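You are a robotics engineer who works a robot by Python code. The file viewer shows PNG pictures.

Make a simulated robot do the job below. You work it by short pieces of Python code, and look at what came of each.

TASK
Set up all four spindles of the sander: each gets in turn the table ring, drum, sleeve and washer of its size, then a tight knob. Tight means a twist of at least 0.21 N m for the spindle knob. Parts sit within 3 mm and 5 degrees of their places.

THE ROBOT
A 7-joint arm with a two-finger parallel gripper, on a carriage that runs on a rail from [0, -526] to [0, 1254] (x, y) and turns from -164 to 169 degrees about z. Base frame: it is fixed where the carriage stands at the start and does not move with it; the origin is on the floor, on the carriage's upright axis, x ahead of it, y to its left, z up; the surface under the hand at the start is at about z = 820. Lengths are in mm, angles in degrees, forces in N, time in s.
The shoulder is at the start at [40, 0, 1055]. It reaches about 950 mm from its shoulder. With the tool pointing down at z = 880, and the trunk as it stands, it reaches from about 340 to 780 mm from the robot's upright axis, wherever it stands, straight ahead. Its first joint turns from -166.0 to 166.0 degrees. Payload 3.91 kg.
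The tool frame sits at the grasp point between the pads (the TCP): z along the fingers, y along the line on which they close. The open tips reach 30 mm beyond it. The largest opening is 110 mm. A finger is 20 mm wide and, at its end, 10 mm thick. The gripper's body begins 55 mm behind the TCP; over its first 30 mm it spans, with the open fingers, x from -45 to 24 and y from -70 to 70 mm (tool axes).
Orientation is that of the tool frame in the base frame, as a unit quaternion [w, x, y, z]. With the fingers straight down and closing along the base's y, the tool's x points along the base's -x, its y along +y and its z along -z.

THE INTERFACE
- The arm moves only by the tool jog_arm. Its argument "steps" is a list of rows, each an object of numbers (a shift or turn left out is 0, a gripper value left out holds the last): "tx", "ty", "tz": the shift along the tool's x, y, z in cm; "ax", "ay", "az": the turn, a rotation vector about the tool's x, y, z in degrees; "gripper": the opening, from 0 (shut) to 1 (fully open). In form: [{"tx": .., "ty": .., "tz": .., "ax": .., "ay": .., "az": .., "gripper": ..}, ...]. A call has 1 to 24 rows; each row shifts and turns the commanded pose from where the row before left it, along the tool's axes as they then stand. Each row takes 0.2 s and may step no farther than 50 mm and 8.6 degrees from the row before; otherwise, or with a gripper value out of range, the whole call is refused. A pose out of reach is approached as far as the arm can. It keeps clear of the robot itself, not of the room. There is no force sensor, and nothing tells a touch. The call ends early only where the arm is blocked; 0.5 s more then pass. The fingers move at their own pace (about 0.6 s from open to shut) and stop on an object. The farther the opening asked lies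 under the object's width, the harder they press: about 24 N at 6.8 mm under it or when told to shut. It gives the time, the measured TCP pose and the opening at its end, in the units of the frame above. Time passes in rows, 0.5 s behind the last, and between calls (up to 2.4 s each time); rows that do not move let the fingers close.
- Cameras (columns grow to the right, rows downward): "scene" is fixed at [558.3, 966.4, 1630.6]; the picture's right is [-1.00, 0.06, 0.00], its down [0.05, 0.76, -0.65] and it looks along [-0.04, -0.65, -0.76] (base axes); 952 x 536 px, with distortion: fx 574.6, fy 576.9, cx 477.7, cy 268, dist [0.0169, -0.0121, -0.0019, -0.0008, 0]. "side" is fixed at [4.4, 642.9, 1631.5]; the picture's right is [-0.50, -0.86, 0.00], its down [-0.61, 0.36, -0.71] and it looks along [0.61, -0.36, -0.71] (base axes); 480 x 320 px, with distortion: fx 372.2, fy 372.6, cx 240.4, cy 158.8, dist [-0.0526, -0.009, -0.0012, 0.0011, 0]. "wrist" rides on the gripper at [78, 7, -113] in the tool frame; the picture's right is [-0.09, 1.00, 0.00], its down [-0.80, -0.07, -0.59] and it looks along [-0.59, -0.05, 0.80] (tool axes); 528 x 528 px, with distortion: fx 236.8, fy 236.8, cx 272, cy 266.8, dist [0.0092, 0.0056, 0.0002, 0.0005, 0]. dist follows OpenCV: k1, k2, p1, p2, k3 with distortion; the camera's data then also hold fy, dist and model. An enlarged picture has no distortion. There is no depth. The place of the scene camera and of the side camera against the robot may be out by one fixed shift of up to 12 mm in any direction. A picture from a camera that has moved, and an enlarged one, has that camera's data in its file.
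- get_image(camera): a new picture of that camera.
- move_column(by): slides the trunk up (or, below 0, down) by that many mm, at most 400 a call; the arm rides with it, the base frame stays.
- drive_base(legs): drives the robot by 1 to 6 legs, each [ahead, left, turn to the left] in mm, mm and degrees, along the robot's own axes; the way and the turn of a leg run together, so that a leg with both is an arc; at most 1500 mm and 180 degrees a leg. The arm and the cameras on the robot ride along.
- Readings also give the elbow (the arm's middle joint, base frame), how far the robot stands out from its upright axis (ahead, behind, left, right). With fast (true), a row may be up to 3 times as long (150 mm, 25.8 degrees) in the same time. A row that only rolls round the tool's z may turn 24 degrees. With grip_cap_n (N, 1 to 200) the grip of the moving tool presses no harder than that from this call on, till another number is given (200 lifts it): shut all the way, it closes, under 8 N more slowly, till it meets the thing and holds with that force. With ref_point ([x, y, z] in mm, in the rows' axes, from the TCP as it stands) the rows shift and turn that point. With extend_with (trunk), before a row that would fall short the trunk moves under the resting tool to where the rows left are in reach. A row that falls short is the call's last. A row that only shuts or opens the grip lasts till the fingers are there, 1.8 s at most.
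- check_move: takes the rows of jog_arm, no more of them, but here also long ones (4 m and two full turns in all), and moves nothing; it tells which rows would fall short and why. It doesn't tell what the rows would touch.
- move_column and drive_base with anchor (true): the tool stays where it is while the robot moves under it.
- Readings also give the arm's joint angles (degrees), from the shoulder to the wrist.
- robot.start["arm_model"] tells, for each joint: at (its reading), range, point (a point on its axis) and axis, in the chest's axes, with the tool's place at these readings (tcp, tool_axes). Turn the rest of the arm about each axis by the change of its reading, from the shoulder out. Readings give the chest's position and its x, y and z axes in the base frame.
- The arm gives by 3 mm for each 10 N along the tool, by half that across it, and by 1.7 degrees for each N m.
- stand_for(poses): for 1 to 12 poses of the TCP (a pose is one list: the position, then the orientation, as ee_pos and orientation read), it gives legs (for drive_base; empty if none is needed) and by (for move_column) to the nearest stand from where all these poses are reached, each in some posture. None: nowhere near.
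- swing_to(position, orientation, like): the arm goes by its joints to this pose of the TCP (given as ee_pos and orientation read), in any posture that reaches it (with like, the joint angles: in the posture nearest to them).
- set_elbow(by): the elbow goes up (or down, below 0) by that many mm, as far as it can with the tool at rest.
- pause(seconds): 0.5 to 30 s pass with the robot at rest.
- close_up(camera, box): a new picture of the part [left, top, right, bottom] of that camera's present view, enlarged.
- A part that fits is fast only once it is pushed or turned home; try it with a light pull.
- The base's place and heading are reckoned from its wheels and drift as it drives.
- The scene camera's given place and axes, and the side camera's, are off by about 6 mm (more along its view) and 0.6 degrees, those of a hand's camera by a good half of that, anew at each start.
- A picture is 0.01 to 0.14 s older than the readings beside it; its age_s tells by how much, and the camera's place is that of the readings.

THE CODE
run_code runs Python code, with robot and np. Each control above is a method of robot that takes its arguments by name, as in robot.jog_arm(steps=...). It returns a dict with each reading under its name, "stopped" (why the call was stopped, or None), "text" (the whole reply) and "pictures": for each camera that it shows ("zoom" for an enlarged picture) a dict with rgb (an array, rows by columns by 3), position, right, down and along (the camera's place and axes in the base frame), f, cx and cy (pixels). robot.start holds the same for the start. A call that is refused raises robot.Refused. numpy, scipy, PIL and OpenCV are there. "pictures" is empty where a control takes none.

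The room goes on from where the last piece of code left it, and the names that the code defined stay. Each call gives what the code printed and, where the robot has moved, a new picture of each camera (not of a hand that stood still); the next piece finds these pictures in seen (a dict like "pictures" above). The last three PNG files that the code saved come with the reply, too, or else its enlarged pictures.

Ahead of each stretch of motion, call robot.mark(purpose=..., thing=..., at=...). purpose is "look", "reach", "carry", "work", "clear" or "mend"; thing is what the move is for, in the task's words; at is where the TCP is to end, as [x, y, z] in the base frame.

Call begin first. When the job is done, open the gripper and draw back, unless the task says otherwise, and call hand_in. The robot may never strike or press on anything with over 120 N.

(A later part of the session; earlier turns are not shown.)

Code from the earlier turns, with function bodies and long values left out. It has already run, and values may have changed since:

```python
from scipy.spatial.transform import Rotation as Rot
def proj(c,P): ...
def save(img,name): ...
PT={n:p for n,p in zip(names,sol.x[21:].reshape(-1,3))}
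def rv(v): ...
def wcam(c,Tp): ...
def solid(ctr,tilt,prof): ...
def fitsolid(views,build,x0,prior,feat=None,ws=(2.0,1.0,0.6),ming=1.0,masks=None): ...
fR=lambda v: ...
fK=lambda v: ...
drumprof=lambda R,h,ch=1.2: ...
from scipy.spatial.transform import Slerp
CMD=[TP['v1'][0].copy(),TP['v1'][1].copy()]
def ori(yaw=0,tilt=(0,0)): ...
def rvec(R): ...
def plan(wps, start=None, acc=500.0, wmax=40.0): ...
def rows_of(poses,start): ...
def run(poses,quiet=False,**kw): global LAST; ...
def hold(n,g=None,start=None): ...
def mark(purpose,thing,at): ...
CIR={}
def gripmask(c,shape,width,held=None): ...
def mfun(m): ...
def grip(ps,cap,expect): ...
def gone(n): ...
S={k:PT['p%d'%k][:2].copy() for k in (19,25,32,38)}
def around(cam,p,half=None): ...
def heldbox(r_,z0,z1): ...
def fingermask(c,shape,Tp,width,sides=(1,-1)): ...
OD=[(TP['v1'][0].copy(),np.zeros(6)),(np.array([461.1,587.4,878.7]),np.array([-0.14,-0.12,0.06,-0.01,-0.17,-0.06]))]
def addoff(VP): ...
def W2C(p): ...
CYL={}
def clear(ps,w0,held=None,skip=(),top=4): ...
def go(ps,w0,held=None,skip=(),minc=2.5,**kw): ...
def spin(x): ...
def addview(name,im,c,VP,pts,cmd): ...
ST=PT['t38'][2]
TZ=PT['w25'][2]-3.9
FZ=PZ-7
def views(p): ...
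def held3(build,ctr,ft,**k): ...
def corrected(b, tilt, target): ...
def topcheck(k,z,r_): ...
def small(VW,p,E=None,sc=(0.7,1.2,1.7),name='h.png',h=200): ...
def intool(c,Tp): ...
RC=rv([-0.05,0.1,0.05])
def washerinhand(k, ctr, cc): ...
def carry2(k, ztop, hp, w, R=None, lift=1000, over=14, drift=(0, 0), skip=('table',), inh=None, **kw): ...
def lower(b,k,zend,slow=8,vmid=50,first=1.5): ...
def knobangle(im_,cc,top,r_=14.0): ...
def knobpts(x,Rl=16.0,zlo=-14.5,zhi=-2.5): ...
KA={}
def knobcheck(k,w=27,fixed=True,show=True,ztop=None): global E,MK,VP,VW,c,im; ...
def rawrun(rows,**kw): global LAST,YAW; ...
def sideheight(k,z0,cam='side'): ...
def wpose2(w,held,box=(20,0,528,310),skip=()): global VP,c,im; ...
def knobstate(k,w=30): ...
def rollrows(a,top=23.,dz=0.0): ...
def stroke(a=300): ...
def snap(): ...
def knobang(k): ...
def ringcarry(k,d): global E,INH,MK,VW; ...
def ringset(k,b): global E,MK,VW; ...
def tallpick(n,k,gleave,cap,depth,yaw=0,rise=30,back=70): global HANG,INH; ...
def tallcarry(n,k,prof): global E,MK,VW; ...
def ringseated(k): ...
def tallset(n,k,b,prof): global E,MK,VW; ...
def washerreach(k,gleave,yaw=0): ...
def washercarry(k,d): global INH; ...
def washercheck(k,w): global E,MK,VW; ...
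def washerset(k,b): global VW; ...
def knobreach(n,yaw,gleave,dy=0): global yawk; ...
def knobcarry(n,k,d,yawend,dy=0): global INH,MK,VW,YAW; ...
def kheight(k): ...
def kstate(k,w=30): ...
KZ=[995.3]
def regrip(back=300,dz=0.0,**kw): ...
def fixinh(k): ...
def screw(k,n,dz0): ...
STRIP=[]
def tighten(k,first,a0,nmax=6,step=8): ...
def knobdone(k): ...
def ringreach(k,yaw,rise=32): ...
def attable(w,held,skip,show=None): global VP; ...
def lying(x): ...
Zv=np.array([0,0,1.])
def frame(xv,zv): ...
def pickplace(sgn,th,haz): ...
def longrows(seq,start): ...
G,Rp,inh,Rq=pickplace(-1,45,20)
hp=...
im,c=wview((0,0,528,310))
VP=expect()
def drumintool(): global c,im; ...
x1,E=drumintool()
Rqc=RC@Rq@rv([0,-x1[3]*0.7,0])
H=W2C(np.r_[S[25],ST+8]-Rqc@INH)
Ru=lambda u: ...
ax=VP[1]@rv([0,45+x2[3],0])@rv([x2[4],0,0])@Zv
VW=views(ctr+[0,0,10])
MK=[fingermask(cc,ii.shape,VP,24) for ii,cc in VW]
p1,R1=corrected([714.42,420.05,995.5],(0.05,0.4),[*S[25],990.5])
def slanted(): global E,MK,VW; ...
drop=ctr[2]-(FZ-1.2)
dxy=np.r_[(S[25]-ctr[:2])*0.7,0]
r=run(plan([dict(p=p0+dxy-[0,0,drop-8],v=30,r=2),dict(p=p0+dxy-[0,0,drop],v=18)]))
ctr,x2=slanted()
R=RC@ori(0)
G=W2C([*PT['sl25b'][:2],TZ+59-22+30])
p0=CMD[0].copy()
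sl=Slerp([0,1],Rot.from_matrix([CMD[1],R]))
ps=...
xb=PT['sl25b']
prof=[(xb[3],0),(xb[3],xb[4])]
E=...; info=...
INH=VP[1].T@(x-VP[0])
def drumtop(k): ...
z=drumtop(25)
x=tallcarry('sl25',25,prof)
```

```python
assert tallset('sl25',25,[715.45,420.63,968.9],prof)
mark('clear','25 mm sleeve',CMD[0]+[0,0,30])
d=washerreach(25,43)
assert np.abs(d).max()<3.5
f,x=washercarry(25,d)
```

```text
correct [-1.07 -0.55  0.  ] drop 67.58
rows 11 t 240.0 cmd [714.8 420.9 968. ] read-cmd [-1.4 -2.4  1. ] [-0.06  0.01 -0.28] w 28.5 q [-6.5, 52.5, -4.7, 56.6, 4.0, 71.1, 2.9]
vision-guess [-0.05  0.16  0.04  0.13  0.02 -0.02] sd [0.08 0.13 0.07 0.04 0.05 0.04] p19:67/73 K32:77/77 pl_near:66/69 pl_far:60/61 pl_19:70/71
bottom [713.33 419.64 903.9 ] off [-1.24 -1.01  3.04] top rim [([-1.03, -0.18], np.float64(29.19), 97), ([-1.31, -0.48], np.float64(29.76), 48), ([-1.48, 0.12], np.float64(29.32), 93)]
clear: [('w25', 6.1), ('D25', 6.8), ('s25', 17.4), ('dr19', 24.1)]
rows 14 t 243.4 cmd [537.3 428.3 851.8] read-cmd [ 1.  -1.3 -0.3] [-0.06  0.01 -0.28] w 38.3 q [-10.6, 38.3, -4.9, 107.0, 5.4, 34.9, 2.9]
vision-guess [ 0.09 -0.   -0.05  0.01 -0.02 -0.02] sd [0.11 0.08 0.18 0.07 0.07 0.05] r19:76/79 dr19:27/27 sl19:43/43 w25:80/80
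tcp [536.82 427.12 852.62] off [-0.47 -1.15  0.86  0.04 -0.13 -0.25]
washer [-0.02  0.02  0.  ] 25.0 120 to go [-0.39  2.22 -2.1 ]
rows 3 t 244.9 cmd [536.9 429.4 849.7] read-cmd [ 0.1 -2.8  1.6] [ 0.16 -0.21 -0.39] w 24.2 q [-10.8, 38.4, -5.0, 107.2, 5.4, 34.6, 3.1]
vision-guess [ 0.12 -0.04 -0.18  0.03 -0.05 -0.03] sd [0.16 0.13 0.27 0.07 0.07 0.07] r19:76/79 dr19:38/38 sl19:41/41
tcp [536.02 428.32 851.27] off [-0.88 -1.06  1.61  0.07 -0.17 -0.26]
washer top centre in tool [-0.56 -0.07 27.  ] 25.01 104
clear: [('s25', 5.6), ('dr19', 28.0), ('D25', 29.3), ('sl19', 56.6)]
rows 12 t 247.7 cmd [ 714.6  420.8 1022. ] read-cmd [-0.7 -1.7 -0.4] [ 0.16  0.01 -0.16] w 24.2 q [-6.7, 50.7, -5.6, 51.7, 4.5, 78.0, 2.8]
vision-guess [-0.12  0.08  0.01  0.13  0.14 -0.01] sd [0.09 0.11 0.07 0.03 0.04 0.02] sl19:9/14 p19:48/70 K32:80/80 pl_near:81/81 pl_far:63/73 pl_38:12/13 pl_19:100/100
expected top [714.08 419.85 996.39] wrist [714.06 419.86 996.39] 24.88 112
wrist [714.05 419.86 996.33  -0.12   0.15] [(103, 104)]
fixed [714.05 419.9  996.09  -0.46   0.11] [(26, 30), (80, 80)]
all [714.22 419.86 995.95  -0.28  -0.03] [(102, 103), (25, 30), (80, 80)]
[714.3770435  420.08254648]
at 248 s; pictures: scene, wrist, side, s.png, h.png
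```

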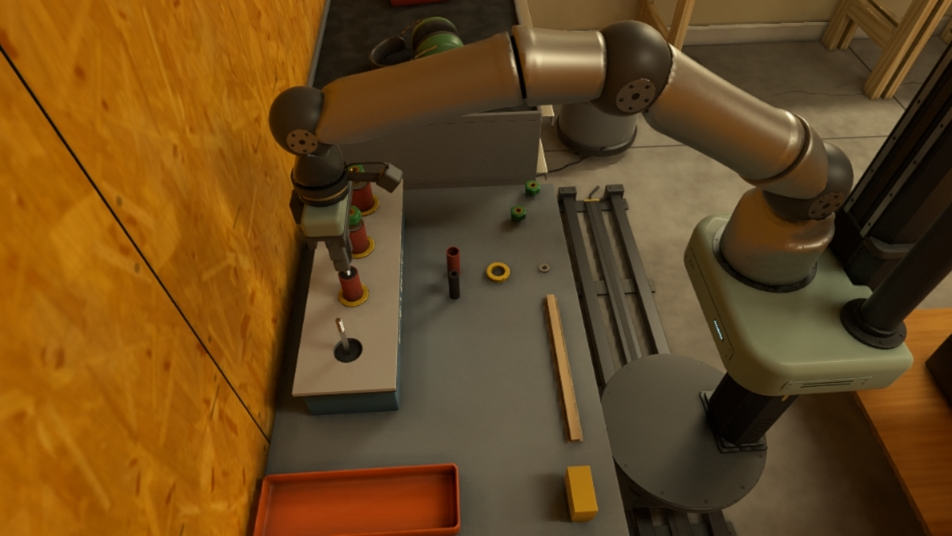

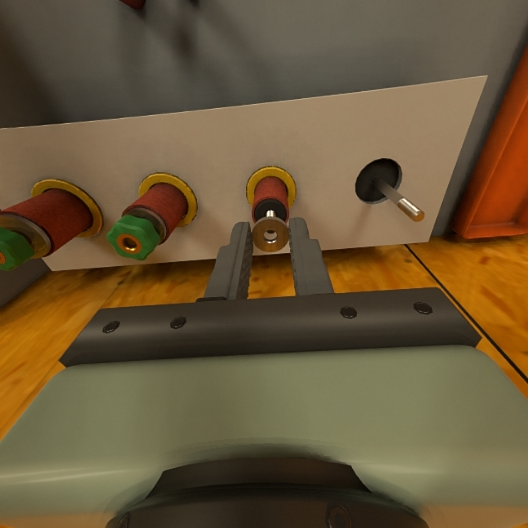

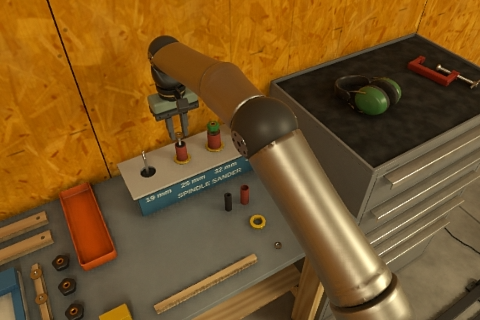

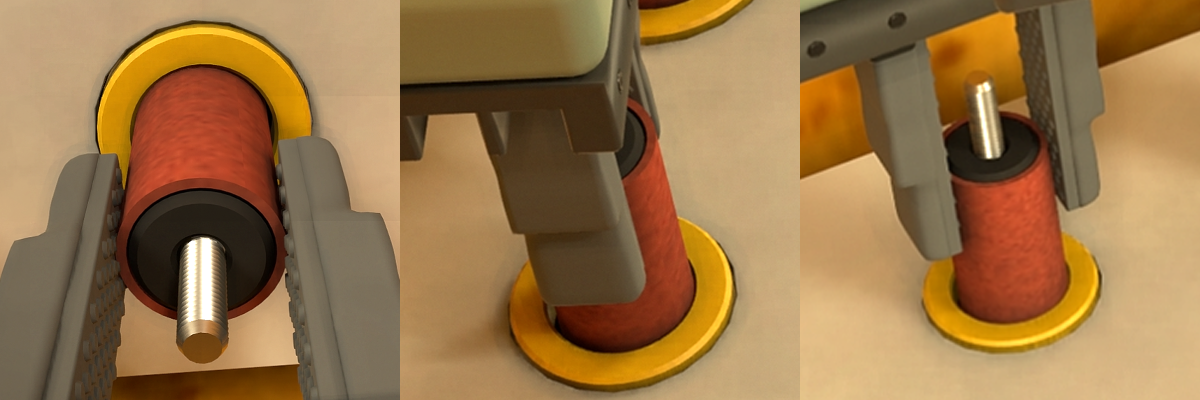

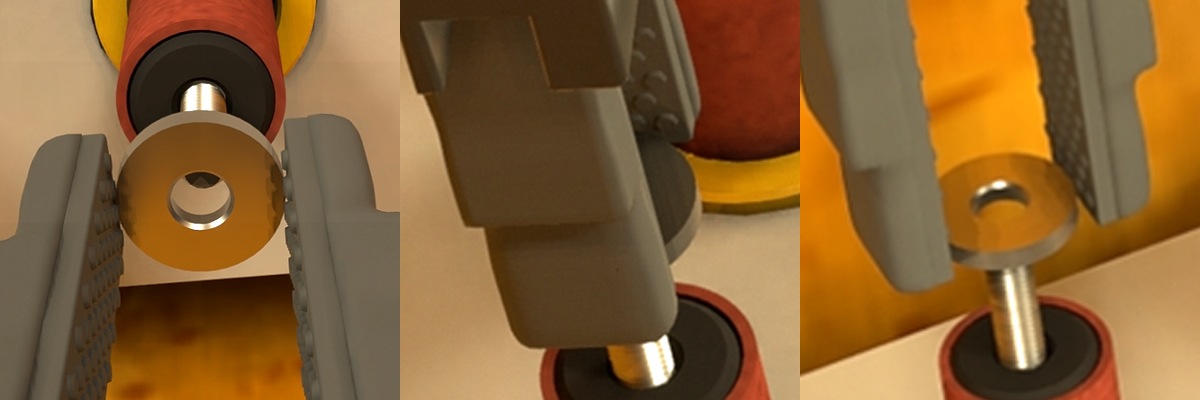

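```python
assert washerset(25,[714.15,419.87,995.7])
mark('clear','25 mm washer',CMD[0]+[0,0,30])
d=knobreach('D',KA['D']-60,42)
assert np.abs(d).max()<3.5
top=knobcarry('D',25,d,140.)
```

```text
correct [0.23 0.21 0.  ] drop 29.1
rows 7 t 249.3 cmd [714.9 421.  992.9] read-cmd [ 0.3 -2.4  0.6] [ 0.16  0.01 -0.16] w 24.2 q [-6.7, 51.7, -5.5, 54.4, 4.5, 74.2, 2.7]
vision-guess [-0.09  0.13  0.04  0.12  0.11 -0.02] sd [0.08 0.13 0.07 0.04 0.05 0.03] p19:62/74 K32:80/80 pl_near:76/76 pl_far:68/70 pl_19:100/100
washer top [714.5  419.65 967.87] [-0.07 -0.02  0.  ] 25.0 86
every row is in reach 20
clear: [('kD', 6.0), ('D25', 6.2), ('s25', 16.8), ('kB', 38.9)]
rows 20 t 253.9 cmd [430.3 183.3 859.6] read-cmd [-2.3 -0.7  0.5] [-0.31 -0.07 -0.24] w 44.5 q [20.6, 30.5, -5.5, 121.2, 5.3, 28.4, -57.0]
vision-guess [ 0.12 -0.06 -0.23 -0.1  -0.02  0.02] sd [0.1  0.09 0.17 0.06 0.08 0.04] w19:80/80 kB:80/80 kD:80/80
tcp [428.38 183.01 860.16] off [-1.87 -0.25  0.54 -0.05 -0.01 -0.13]
knob [-0.05 -0.08  0.  ] 15.96 120 to go [ 0.36 -0.19  0.16]
rows 3 t 255.2 cmd [430.6 183.1 859.8] read-cmd [-1.5 -0.3 -0.9] [-0.31 -0.07 -0.24] w 29.9 q [20.6, 30.6, -5.5, 121.0, 5.3, 28.5, -56.9]
vision-guess [ 0.12 -0.26 -0.41 -0.04 -0.    0.03] sd [0.09 0.13 0.17 0.08 0.08 0.04] w19:80/80 kB:80/80
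tcp [429.59 183.08 860.17] off [-1.02  0.01  0.39 -0.05 -0.01 -0.14]
knob top in tool [ 0.88  0.03 16.85] 15.96 120
18
clear: [('s25', 3.8), ('D25', 23.5), ('wall', 30.7), ('kB', 41.2)]
rows 18 t 259.2 cmd [ 714.5  421.5 1029.9] read-cmd [-1.7 -2.7 -0.7] [ 0.09  0.01 -0.04] w 29.3 q [4.5, 51.3, 20.5, 51.6, -16.2, 79.5, -127.9]
vision-guess [ 0.   -0.08 -0.05 -0.11 -0.12  0.  ] sd [0.06 0.11 0.08 0.03 0.02 0.02] r19:77/77 dr19:79/80 sl19:74/80 sl19:80/80 w19:80/80 p19:37/41 K32:80/80 pl_near:55/55 pl_far:62/62 pl_19:63/66
top by wrist [ 712.99  420.22 1014.19] 15.93 120 spindle [714.38 420.08]
   [ 712.99  420.23 1014.19] 15.94 120
   [ 712.74  420.78 1014.19] 15.95 101
   [ 712.37  420.71 1014.19] 15.94 120
at 259 s; pictures: scene, wrist, side, s.png, h.png
```

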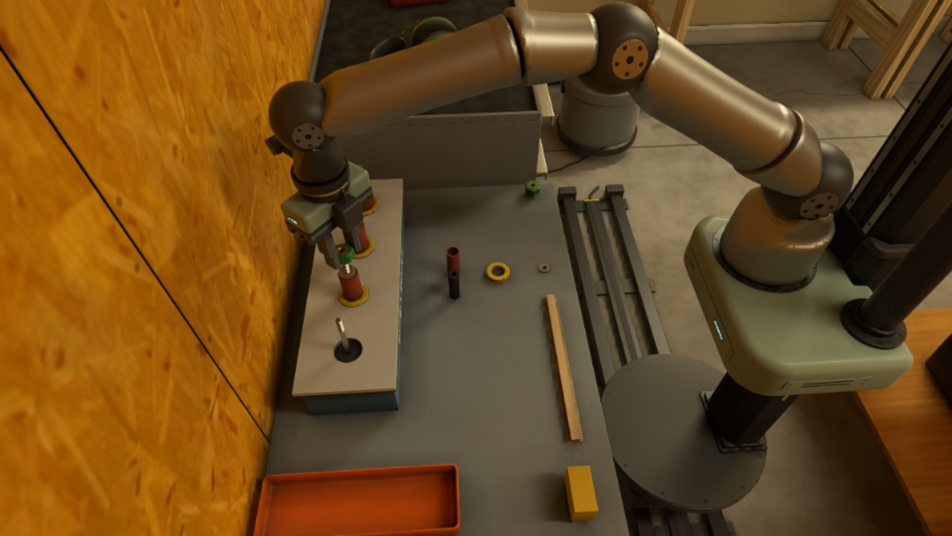

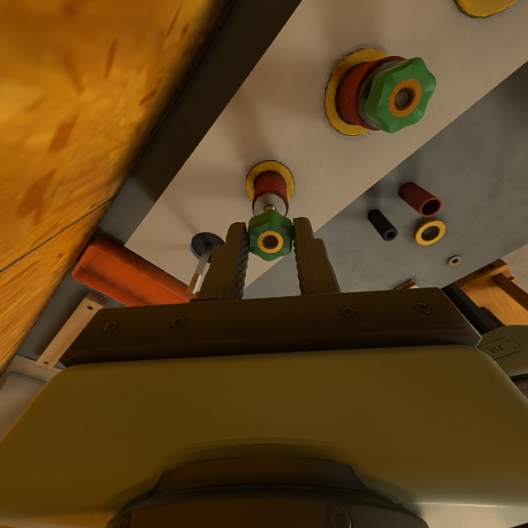

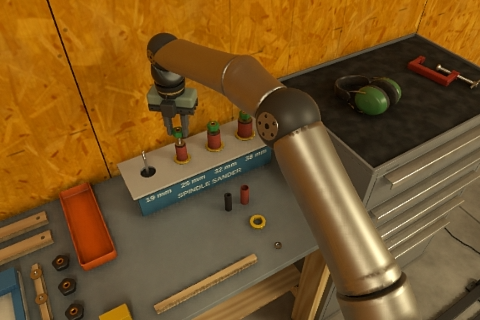

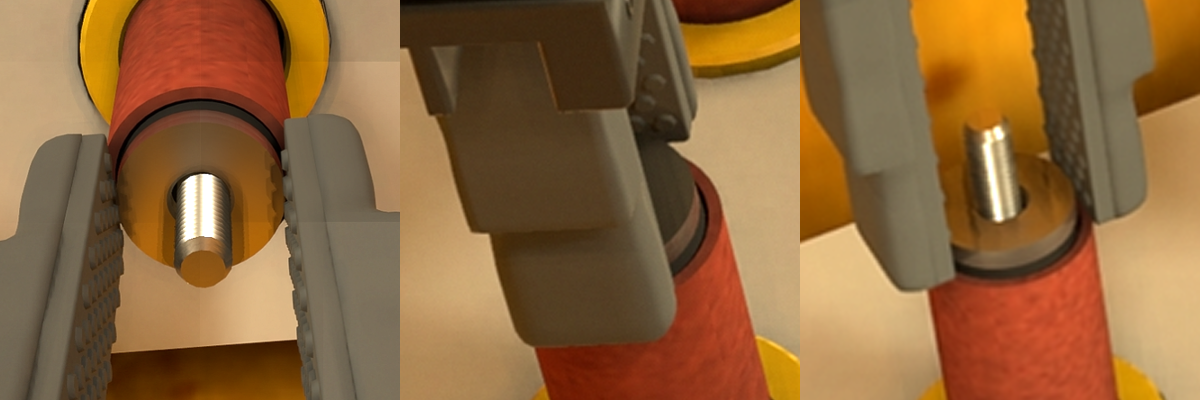

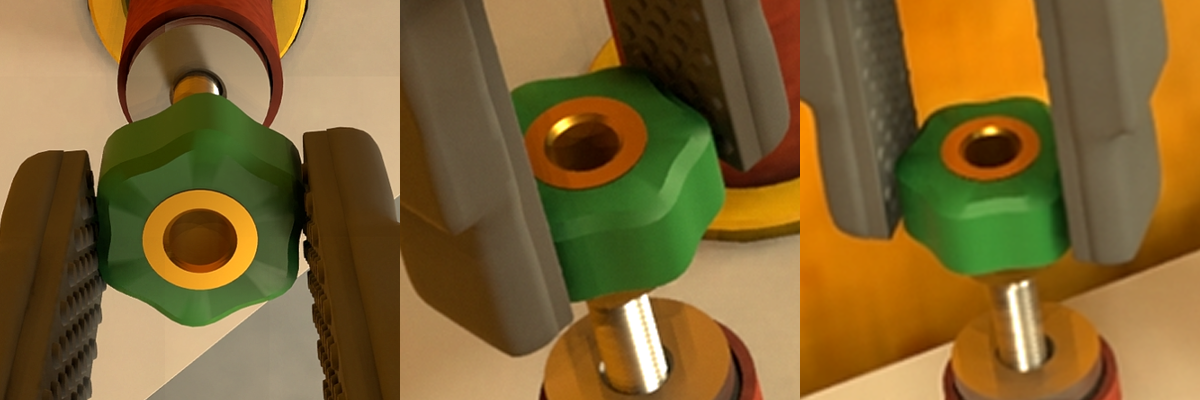

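```python
def knobstart(k,b,first):
    global STRIP,KZ
    STRIP=[]; KZ=[995.2]
    lower(b,k,993.0,slow=6,first=2.5); st=kstate(k)
    assert st['z'] is not None and abs(st['z']-995.2)<0.8
    mark('work','spindle knob',CMD[0]-[0,0,4])
    e=VP[1].T@np.r_[S[k]-VP[0][:2],0]; rows=rollrows(first); rows[0]['tx']=float(e[0]/10); rows[0]['ty']=float(e[1]/10); print('centre by',np.round(e,2))
    rawrun(rows); KZ[0]-=first/360*1.25; z0=KZ[0]; st=kstate(k)
    assert st['z'] is None or abs(st['z']-z0)<0.4
    return VP[0][2]-CMD[0][2]
oz=knobstart(25,[712.85,420.35,1013.9],300)
screw(25,3,-max(oz-0.5,0))
regrip(); STRIP=[]
wpose2(30,heldbox(17,14,41)); kheight(25); fixinh(25); print(INH,np.round(VP[0],2)); a0=knobang(25); snap()
print('left',(KZ[0]-990.22)/1.25*360); save(np.hstack(STRIP),'h.png')
```

```text
correct [ 1.53 -0.27  0.  ] drop 20.9
rows 6 t 260.7 cmd [ 716.1  421.2 1009. ] read-cmd [-0.7 -1.7  2.3] [ 0.02  0.15 -0.18] w 29.3 q [4.5, 52.4, 20.3, 52.5, -16.4, 77.7, -127.6]
vision-guess [-0.01 -0.05 -0.01 -0.13  0.09  0.  ] sd [0.06 0.1  0.08 0.03 0.02 0.02] r19:72/75 dr19:78/80 sl19:74/80 sl19:80/80 w19:80/80 p19:37/39 K32:80/80 pl_near:59/59 pl_far:62/62 pl_19:62/62
  off [-2.22 -0.68  3.58] tcp [ 713.85  420.5  1012.56] LAG -0.09
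   lobe angle in hand [[0.82, -9.5, 14.9, 0.9], [0.97, -9.0, 14.9, 0.9]]
   knob top [(120, 995.05, 'side'), (105, 995.3, 'scene')]
centre by [ 0.67 -0.01 -0.  ]
rows 15 t 264.1 yaw -160.0 cmd [ 716.6  420.8 1009. ] read-cmd [-2.3 -2.6  1.7] [ 0.22  0.28 -0.01] w 29.5 q [-19.3, 55.2, -36.1, 52.4, 29.5, 80.1, 151.3]
vision-guess [-0.04  0.04  0.02  0.08  0.14  0.03] sd [0.08 0.11 0.05 0.03 0.05 0.02] dr19:44/48 p19:46/68 K38:53/54 K32:80/80 pl_near:42/42 pl_far:38/52 pl_38:24/27 pl_19:100/100
  off [-2.65 -0.96  2.64] tcp [ 713.95  419.8  1011.62] LAG 0.49
   lobe angle in hand [[0.68, -9.5, 14.9, 0.9], [0.94, -10.0, 14.9, 0.9]]
   knob top [(99, 994.1, 'side')]
rows 18 t 268.6 yaw 140.0 cmd [ 716.6  420.8 1011.1] read-cmd [-1.1 -2.2 -0.3] [-0.24 -0.24  0.07] w 29.5 q [4.7, 52.5, 20.8, 52.5, -17.1, 77.6, -127.5]
rows 15 t 272.0 yaw -160.0 cmd [ 716.6  420.8 1010.1] read-cmd [-0.7 -1.7  1. ] [ 0.12  0.15 -0.01] w 29.5 q [-18.9, 55.1, -35.2, 52.2, 28.8, 79.9, 151.7]
   knob top [(91, 993.05, 'side')]
rows 18 t 276.5 yaw 140.0 cmd [ 716.6  420.8 1010.1] read-cmd [-1.8 -2.1 -0.3] [ 0.05 -0.1   0.07] w 29.5 q [4.4, 52.3, 19.6, 52.7, -15.9, 77.2, -128.2]
rows 15 t 279.9 yaw -160.0 cmd [ 716.6  420.8 1009. ] read-cmd [-1.  -1.4 -1. ] [ 0.26  0.05 -0.01] w 29.5 q [-18.6, 54.8, -34.1, 52.5, 27.9, 79.4, 152.0]
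   knob top [(92, 991.98, 'side')]
rows 18 t 284.4 yaw 140.0 cmd [ 716.6  420.8 1009. ] read-cmd [-1.  -1.7 -0.6] [-0.23  0.13 -0.04] w 29.5 q [4.7, 52.8, 20.9, 52.2, -17.1, 77.8, -127.5]
rows 15 t 287.8 yaw -160.0 cmd [ 716.6  420.8 1008. ] read-cmd [ 0.  -2.1 -0.3] [ 0.01  0.13 -0.13] w 29.4 q [-19.0, 55.1, -35.0, 52.6, 28.6, 79.4, 151.8]
   knob top [(94, 991.0, 'side')]
rows 18 t 292.2 yaw 140.0 cmd [ 716.6  420.8 1008. ] read-cmd [-1.  -2.8 -0.5] [-0.13  0.09 -0.04] w 29.4 q [4.4, 52.5, 19.9, 52.9, -16.2, 77.0, -127.8]
vision-guess [-0.01 -0.06 -0.04 -0.08 -0.05  0.  ] sd [0.06 0.1  0.08 0.03 0.02 0.02] r19:71/73 dr19:79/79 sl19:72/80 sl19:80/80 w19:80/80 p19:35/38 K32:80/80 pl_near:57/57 pl_far:62/62 pl_19:58/58
   knob top [(120, 990.94, 'side'), (109, 991.12, 'scene')]
[ 0.         0.        17.7812932] [ 715.04  419.44 1008.72]
   lobe angle in hand [[0.73, -12.5, 15.0, 0.9], [0.98, -12.5, 14.9, 0.9]]
left 207.36000000000786
at 292 s; pictures: scene, wrist, side, h.png
```

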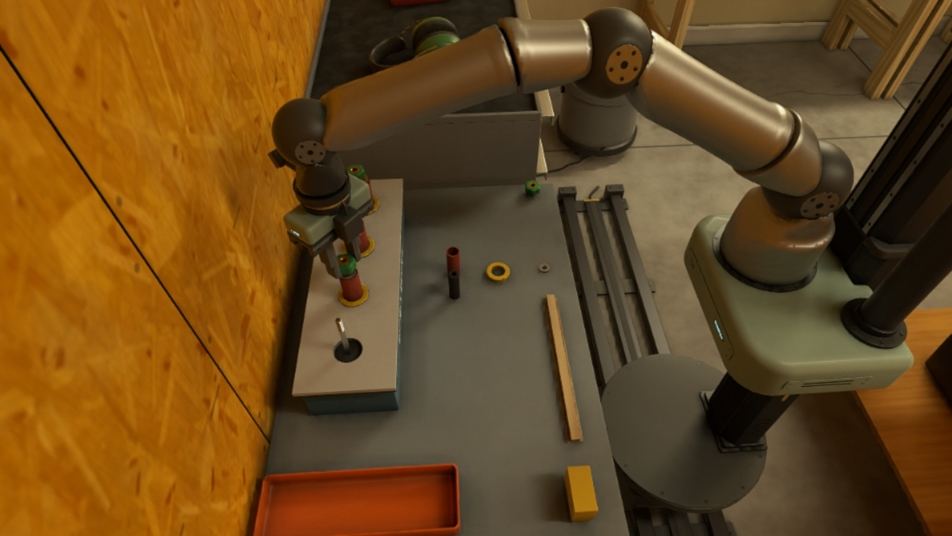

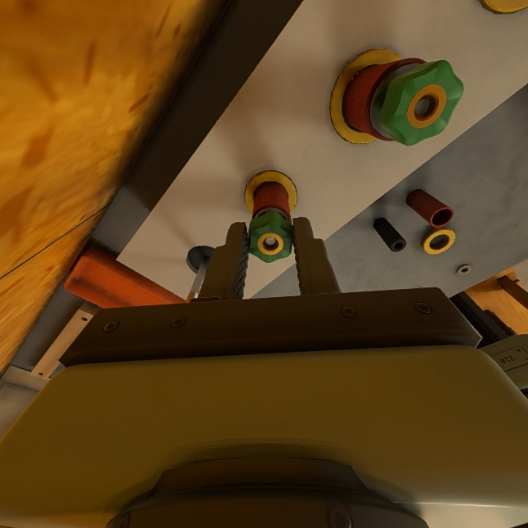

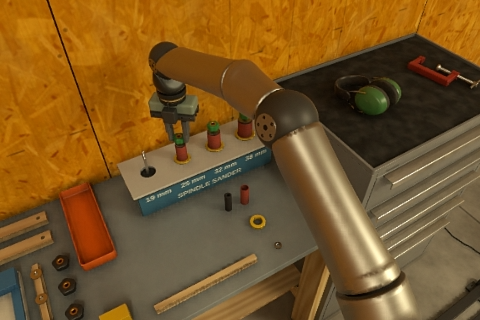

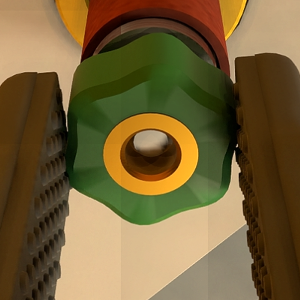

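```python
st=tighten(25,240,a0,nmax=6,step=10)
```

```text
rows 13 t 295.2 yaw -100.0 cmd [ 716.6  420.8 1007.2] read-cmd [-0.5 -0.5 -1.4] [ 0.37 -0.13  0.13] w 29.4 q [-14.6, 52.8, -23.7, 53.4, 19.5, 76.9, 95.5]
vision-guess [ 0.74  0.56  0.2  -0.05  0.11 -0.  ] sd [0.11 0.16 0.17 0.06 0.04 0.02] r19:12/27 dr19:49/56 sl19:54/60 sl19:28/34 w19:28/34 p19:69/73 pl_near:39/42 pl_far:55/56
  off [-1.38  0.65  0.94] tcp [ 715.21  421.41 1008.11] LAG 0.58
   lobe angle in hand [[0.51, -12.5, 15.0, 0.9], [0.98, -12.5, 15.0, 0.9]]
   knob top [(120, 990.28, 'scene')]
rows 2 t 295.9 yaw -110.0 cmd [ 716.6  420.8 1007.2] read-cmd [-0.3 -0.5 -1.5] [ 0.28 -0.22  0.16] w 29.4 q [-15.4, 53.2, -25.5, 53.3, 20.8, 77.3, 104.8]
vision-guess [ 0.29  0.02 -0.31  0.08 -0.13  0.03] sd [0.13 0.15 0.2  0.06 0.06 0.03] r19:43/47 dr19:73/75 p19:69/77 pl_near:44/44 pl_far:59/59
  off [-1.69  0.16  0.41] tcp [ 714.9   420.92 1007.58] LAG 0.49
   lobe angle in hand [[0.53, -12.5, 15.0, 0.9], [0.96, -12.5, 15.0, 0.9]]
   knob top [(106, 990.28, 'scene')]
rows 2 t 296.8 yaw -120.0 cmd [ 716.6  420.8 1007.2] read-cmd [-0.2 -0.5 -1.5] [ 0.15 -0.04  0.62] w 29.4 q [-16.9, 53.9, -29.4, 52.9, 24.0, 78.1, 113.0]
vision-guess [ 0.25  0.06 -0.25  0.02 -0.05  0.01] sd [0.13 0.17 0.18 0.06 0.06 0.03] r19:13/16 dr19:34/34 p19:74/78 pl_near:47/47 pl_far:64/64
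  off [-1.58  0.14  0.46] tcp [ 715.02  420.9  1007.62] LAG 0.79
   lobe angle in hand [[0.56, -12.0, 15.0, 0.9], [0.96, -12.0, 15.0, 0.9]]
   knob top [(102, 990.29, 'scene')]
rows 2 t 297.5 yaw -130.0 cmd [ 716.6  420.8 1007.2] read-cmd [-0.2 -0.7 -1.5] [ 0.2  -0.15  1.24] w 29.5 q [-17.5, 54.1, -30.9, 53.1, 25.3, 78.3, 121.8]
vision-guess [ 0.27  0.27 -0.55  0.04 -0.02  0.09] sd [0.15 0.17 0.19 0.07 0.08 0.03] sl19:6/13 p19:71/77 pl_near:48/48 pl_far:72/72
  off [-1.47  0.06  0.44] tcp [ 715.12  420.83 1007.6 ] LAG 2.07
   lobe angle in hand [[0.55, -12.0, 15.0, 0.9], [0.97, -12.0, 15.0, 0.9]]
   knob top [(82, 989.8, 'side'), (107, 990.31, 'scene')]
at 298 s; pictures: scene, wrist, side, h.png
```

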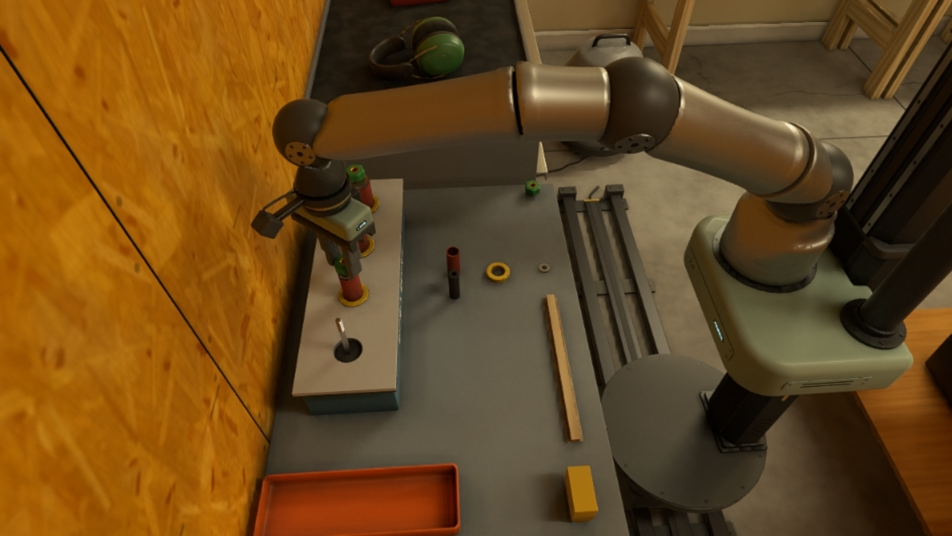

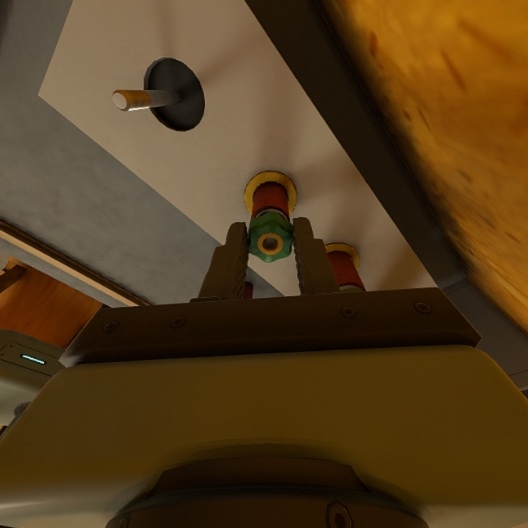

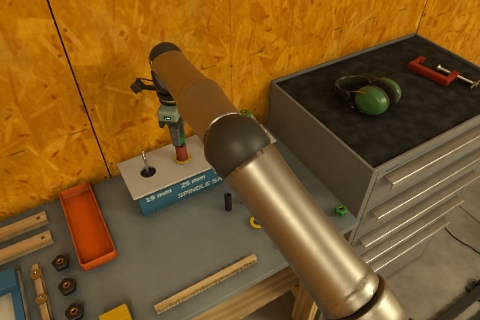

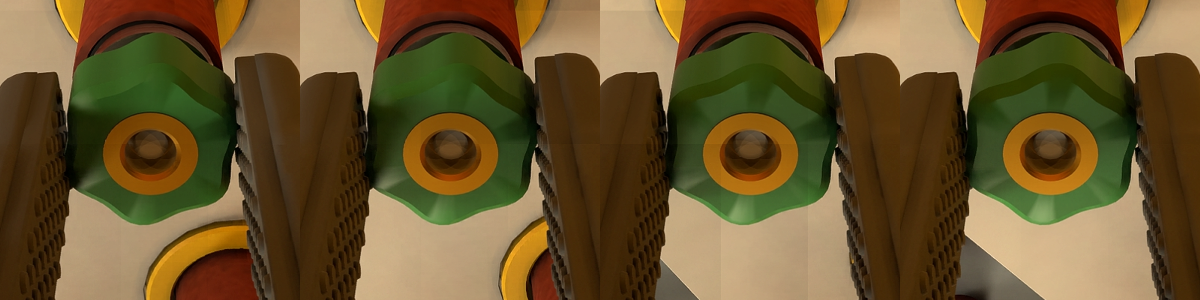

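```python
st=knobdone(25)
d=ringreach(19,-45)
assert np.abs(d).max()<3.5
x=ringcarry(19,d)
```

```text
rows 1 t 298.2 yaw -130.0 cmd [ 716.6  420.8 1007.2] read-cmd [-1.7 -2.8 -0.6] [ 0.2  -0.16 -0.25] w 44.5 q [-17.5, 54.1, -31.2, 53.1, 25.5, 78.3, 123.2]
vision-guess [ 0.35  0.5  -0.38  0.06 -0.03  0.04] sd [0.14 0.22 0.18 0.06 0.07 0.03] sl19:8/22 p19:26/47 pl_near:50/50 pl_far:74/74 pl_19:52/52
  off [-1.45 -0.84  0.52] tcp [ 715.15  419.92 1007.68] LAG -0.21
   lobe angle in hand [[0.56, -10.5, 15.0, 0.9], [0.96, -10.5, 15.0, 0.9]]
   knob top [(93, 989.74, 'side'), (101, 990.28, 'scene')]
clear: [('K25', 5.2), ('r19', 6.4), ('D25', 15.2), ('s25', 17.2)]
rows 18 t 302.0 cmd [480.2 320.6 854.3] read-cmd [-0.9 -1.1 -0.5] [ 0.01 -0.21 -0.08] w 54.1 q [-5.0, 32.9, -13.3, 119.0, 14.5, 29.6, 26.7]
vision-guess [-0.02 -0.03 -0.    0.01  0.    0.01] sd [0.09 0.07 0.16 0.07 0.07 0.05] r19:71/75 dr19:39/39 w19:80/80
tcp [478.44 320.31 855.56] off [-1.73 -0.33  1.27  0.05 -0.09 -0.25]
to go [ 0.86 -0.15 -0.39]
rows 3 t 303.3 cmd [481.  320.6 853.9] read-cmd [-1.2 -0.5 -0.1] [ 0.01 -0.21 -0.23] w 40.4 q [-5.0, 33.0, -13.3, 118.8, 14.5, 29.6, 26.8]
vision-guess [-0.09 -0.02  0.   -0.02  0.02  0.01] sd [0.11 0.08 0.21 0.07 0.08 0.05] dr19:39/39 w19:80/80
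tcp [479.72 320.51 854.95] off [-1.31 -0.06  1.06  0.03 -0.08 -0.32]
ring bottom in tool [ 0.14 -0.08 33.96] [(101, 109)]
clear: [('sander', 4.4), ('s19', 8.1), ('K25', 31.4), ('dr19', 38.5)]
rows 18 t 307.3 cmd [715.4 520.9 948.7] read-cmd [ 0.8 -0.6  0.6] [ 0.05  0.01 -0.16] w 40.0 q [-14.3, 57.3, -4.3, 50.8, 3.9, 72.2, 11.3]
vision-guess [-0.1   0.04  0.01 -0.    0.02 -0.02] sd [0.1  0.54 1.4  0.08 0.08 0.05] pl_near:42/42 pl_19:91/91
expected [715.14 520.9  915.44]
wrist [715.04 520.96 915.6    0.03   0.01] [(101, 104)]
fixed [714.98 520.23 915.84   0.3   -0.27] [(52, 52), (97, 97)]
all [714.88 520.87 915.88   2.26  -0.03] [(96, 103), (45, 49), (63, 89)]
[714.2612464  520.08669843]
at 307 s; pictures: scene, wrist, side, h.png
```

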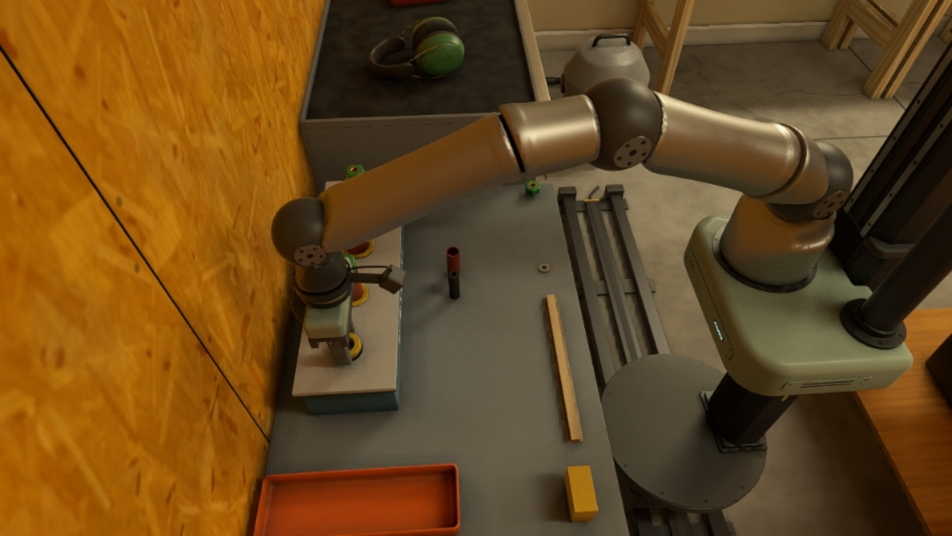

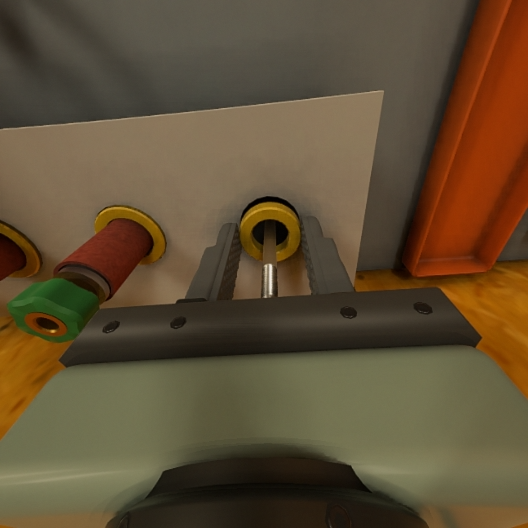

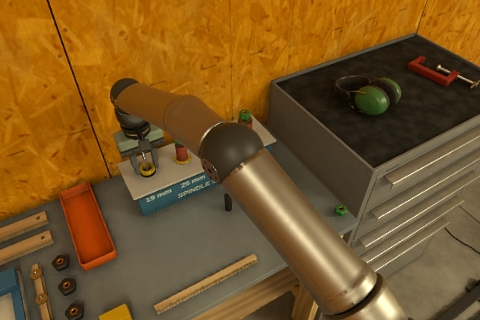

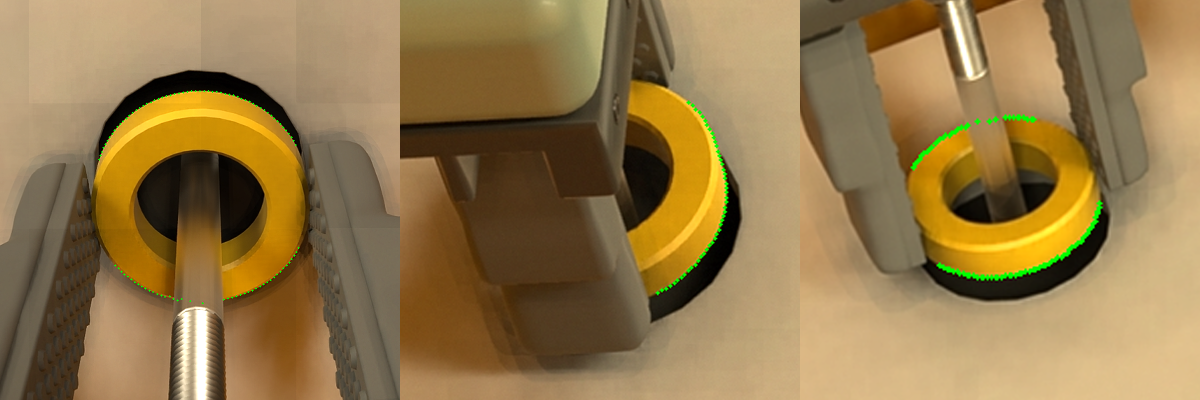

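```python
OD.pop()
_wp2=wpose2
def wpose2(w,held,box=None,skip=()): return _wp2(w,held,box=(0,0,528,350),skip=skip)
wpose2(40,heldbox(21.5,23,36),skip=('p19',)); addoff(VP); b=VP[0]+VP[1]@INH; print(np.round(b,2))
b=(b+np.array([714.98,520.23,915.84]))/2
ctr=ringset(19,b)
```

```text
vision-guess [-0.05  0.15 -0.06  0.04 -0.01 -0.01] sd [0.08 0.1  0.08 0.07 0.07 0.05] K25:80/80 pl_near:48/48 pl_19:90/90
[715.1  520.53 916.38]
correct [-0.78 -0.29  0.  ] drop 9.55
rows 3 t 308.1 cmd [714.7 520.6 939.1] read-cmd [ 0.7 -2.4  0.9] [-0.06  0.01 -0.28] w 40.0 q [-14.3, 57.4, -4.3, 51.9, 3.9, 70.9, 11.3]
vision-guess [-0.04  0.16 -0.07  0.03 -0.01 -0.02] sd [0.08 0.1  0.08 0.07 0.07 0.05] K25:55/56 pl_near:46/46 pl_19:91/91
ring bottom [714.   519.76 907.81] top rim [([-0.88, -0.27], np.float64(25.0), 96), ([-0.37, -0.69], np.float64(26.24), 99), ([-1.44, -0.48], np.float64(25.01), 79)]
at 308 s; pictures: scene, wrist, side, h.png
```

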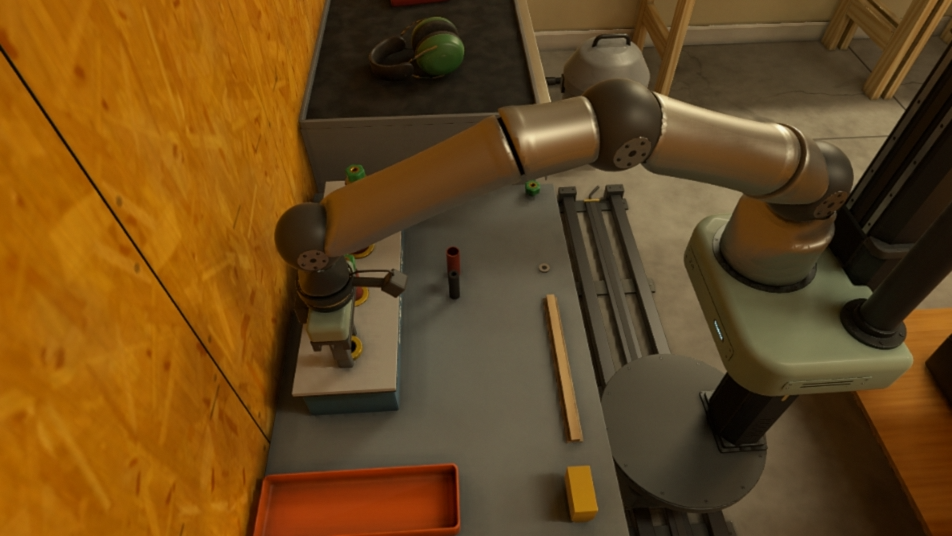

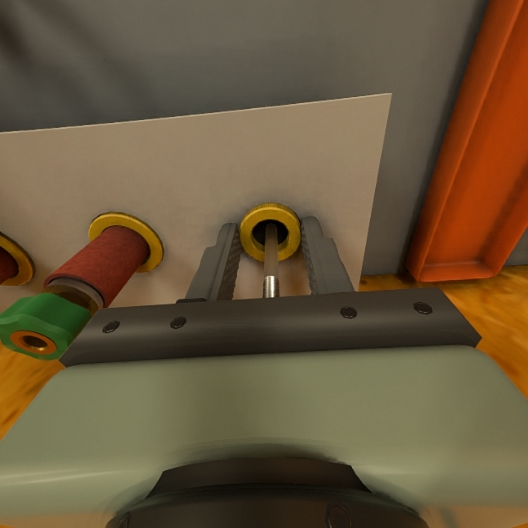

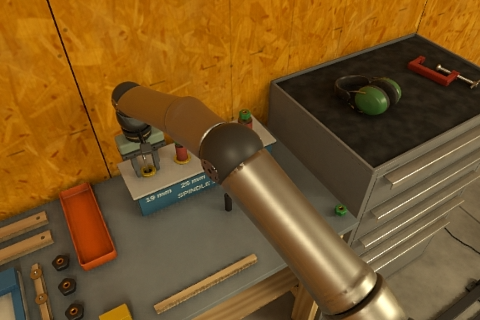

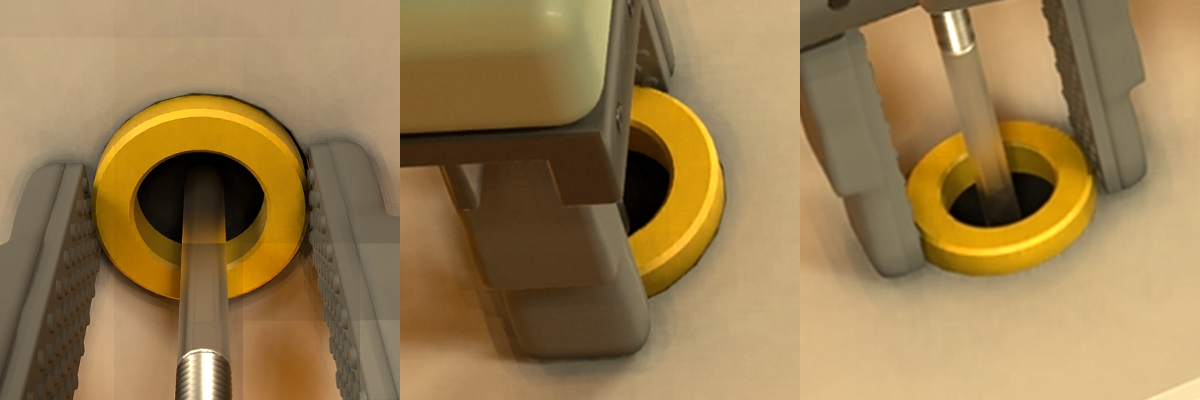

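```python
mark('clear','19 mm table ring',CMD[0]+[0,0,30])
prof=tallpick('dr19',19,52,200,25)
t1,x1=ringseated(19); save(t1,'r.png'); CIR.pop('p19',None)
assert abs(x1[0]-911.65)<1.0
x=tallcarry('dr19',19,prof)
```

```text
clear: [('sander', 3.4), ('sl19', 7.1), ('dr19', 7.5), ('s19', 11.6)]
clear: [('sl19', 7.1), ('dr19', 7.5), ('sander', 14.9), ('s19', 22.1)]
rows 16 t 312.0 cmd [559.4 363.3 884.9] read-cmd [ 0.2 -3.5  0. ] [-0.06 -0.1  -0.28] w 18.3 q [-4.1, 36.5, -6.4, 103.0, 5.8, 40.9, -4.9]
vision-guess [ 0.07 -0.04 -0.04 -0.01 -0.01  0.  ] sd [0.25 0.2  0.38 0.07 0.07 0.08] sl19:80/80 sl19:80/80
tcp [558.37 362.03 886.23] off [-0.99 -1.31  1.38  0.05 -0.11 -0.18]
bottom in tool [ 0.15  0.1  65.25] [(80, 80)]
ring 19 top z, dx [911.68  -0.32] [(70, 100)]
clear: [('s19', 7.0), ('sl19', 14.5), ('K25', 47.2), ('sander', 54.2)]
rows 12 t 314.9 cmd [ 714.8  520.4 1055. ] read-cmd [-1.2 -0.3 -0.9] [ 0.05  0.13 -0.39] w 18.3 q [-14.3, 54.4, -4.9, 39.3, 4.0, 86.6, 11.7]
vision-guess [-0.06 -0.05  0.04 -0.05  0.04 -0.  ] sd [0.11 0.11 0.09 0.04 0.04 0.02] sl19:21/27 sl19:6/9 K32:80/80 K25:80/80 pl_near:73/73 pl_far:56/70 pl_19:100/100
expected [713.19 520.49 991.33]
wrist [713.22 520.52 991.38   0.23   0.09] [(80, 80)]
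fixed [713.4  520.26 990.54  -0.02  -0.01] [(73, 73), (89, 89)]
all [713.3  520.33 990.78   0.07   0.43] [(79, 79), (73, 73), (70, 87)]
[714.2612464  520.08669843]
at 315 s; pictures: scene, wrist, side, r.png, h.png
```

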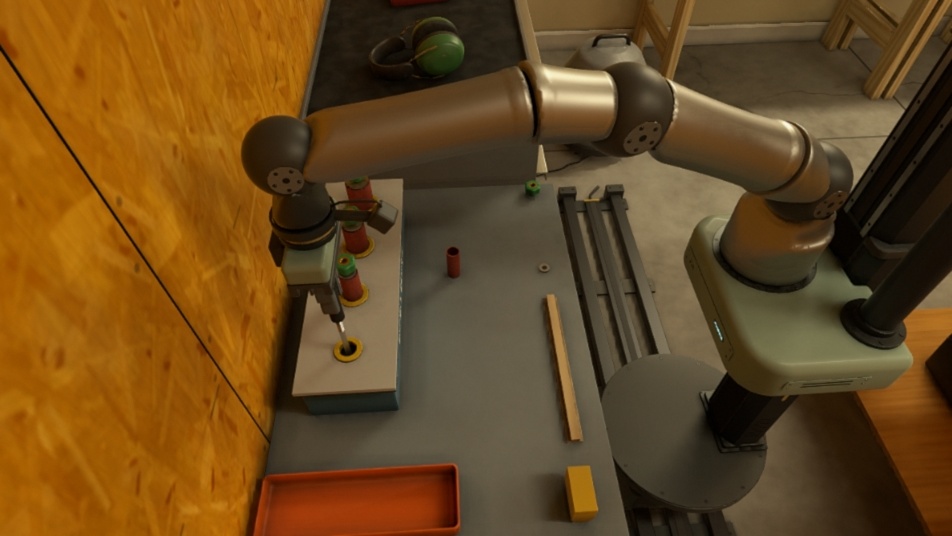

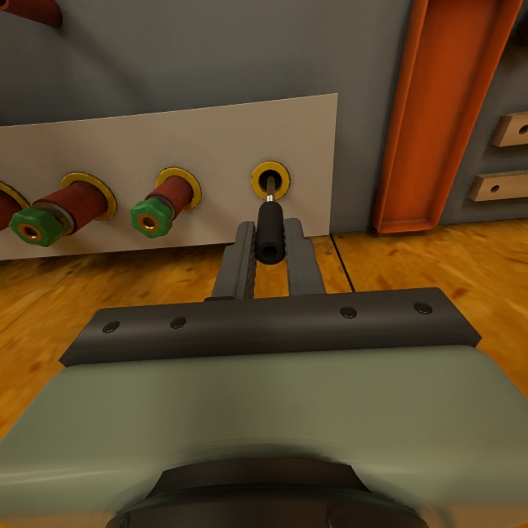

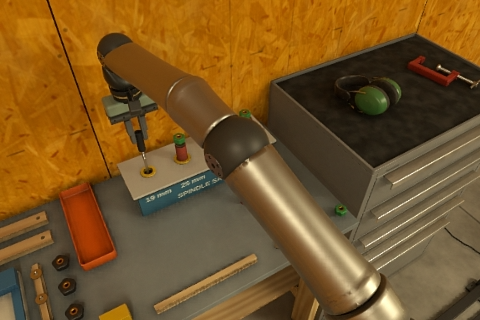

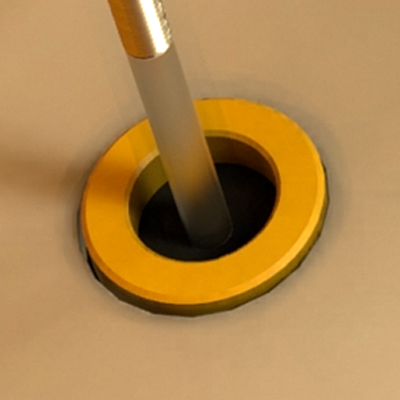

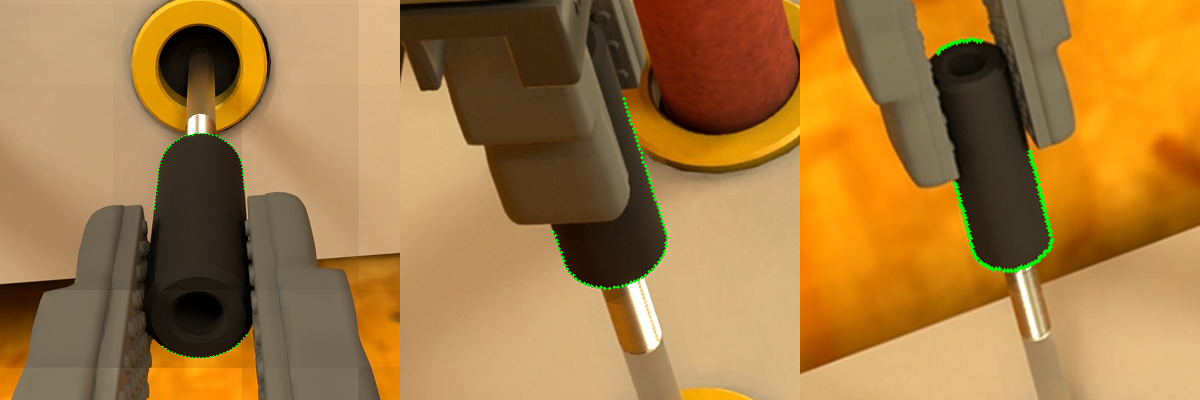

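```python
INH[2]+=0.5; HANG=INH[2]
assert tallset('dr19',19,[713.35,520.33,990.8],prof)
mark('clear','19 mm drum',CMD[0]+[0,0,30])
prof=tallpick('sl19',19,35,16,22)
z=drumtop(19); assert abs(z-963)<1.5
x=tallcarry('sl19',19,prof)
```

```text
correct [ 0.91 -0.24  0.  ] drop 89.48
rows 12 t 317.5 cmd [715.7 520.2 965.5] read-cmd [-0.5 -2.2  2. ] [ 0.05 -0.1  -0.16] w 18.3 q [-14.4, 56.2, -4.6, 49.8, 4.0, 74.2, 11.2]
vision-guess [-0.04  0.1  -0.01  0.08  0.02 -0.03] sd [0.08 0.1  0.08 0.06 0.06 0.04] K25:80/80 pl_near:53/53 pl_far:34/37 pl_19:100/100
bottom [714.3  520.19 903.59] off [-1.18 -0.23  3.87] top rim [([0.94, 0.05], np.float64(16.69), 80), ([-0.4, -0.09], np.float64(16.21), 50), ([0.37, -0.38], np.float64(16.23), 76)]
clear: [('sl19', 7.3), ('D19', 7.7), ('s19', 13.2), ('sander', 29.6)]
clear: [('sl19', 7.3), ('D19', 7.7), ('s19', 13.2), ('sander', 40.7)]
rows 18 t 322.3 cmd [559.  313.2 886.7] read-cmd [-0.8 -3.3  0.3] [ 0.05  0.13 -0.16] w 22.5 q [0.7, 36.7, -7.3, 102.4, 6.6, 41.6, -11.0]
no landmarks; expected pose [558.02 312.92 887.35]
bottom in tool [-0.82 -0.11 67.62] [(88, 88)]
drum top [('scene', [963.29, -0.37], [(68, 68)])]
clear: [('D19', 5.5), ('s19', 6.7), ('K25', 36.2), ('s25', 48.7)]
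rows 14 t 325.5 cmd [ 714.5  520.5 1034.5] read-cmd [-1.3 -0.9  0.2] [ 0.05  0.24 -0.16] w 22.5 q [-14.3, 54.3, -5.0, 42.9, 4.2, 83.2, 11.4]
vision-guess [-0.11  0.05 -0.    0.06  0.11 -0.01] sd [0.1  0.11 0.09 0.04 0.05 0.03] K32:58/58 K25:80/80 pl_near:68/68 pl_far:46/64 pl_19:100/100
expected [713.55 519.74 968.2 ]
wrist [713.4  519.78 968.12   0.12   0.51] [(88, 88)]
fixed [713.34 519.53 967.26   0.26   1.13] [(55, 73), (67, 83)]
all [713.5  519.65 967.53   0.12   0.79] [(88, 88), (58, 72), (54, 84)]
[714.2612464  520.08669843]
at 326 s; pictures: scene, wrist, side, s.png, h.png
```

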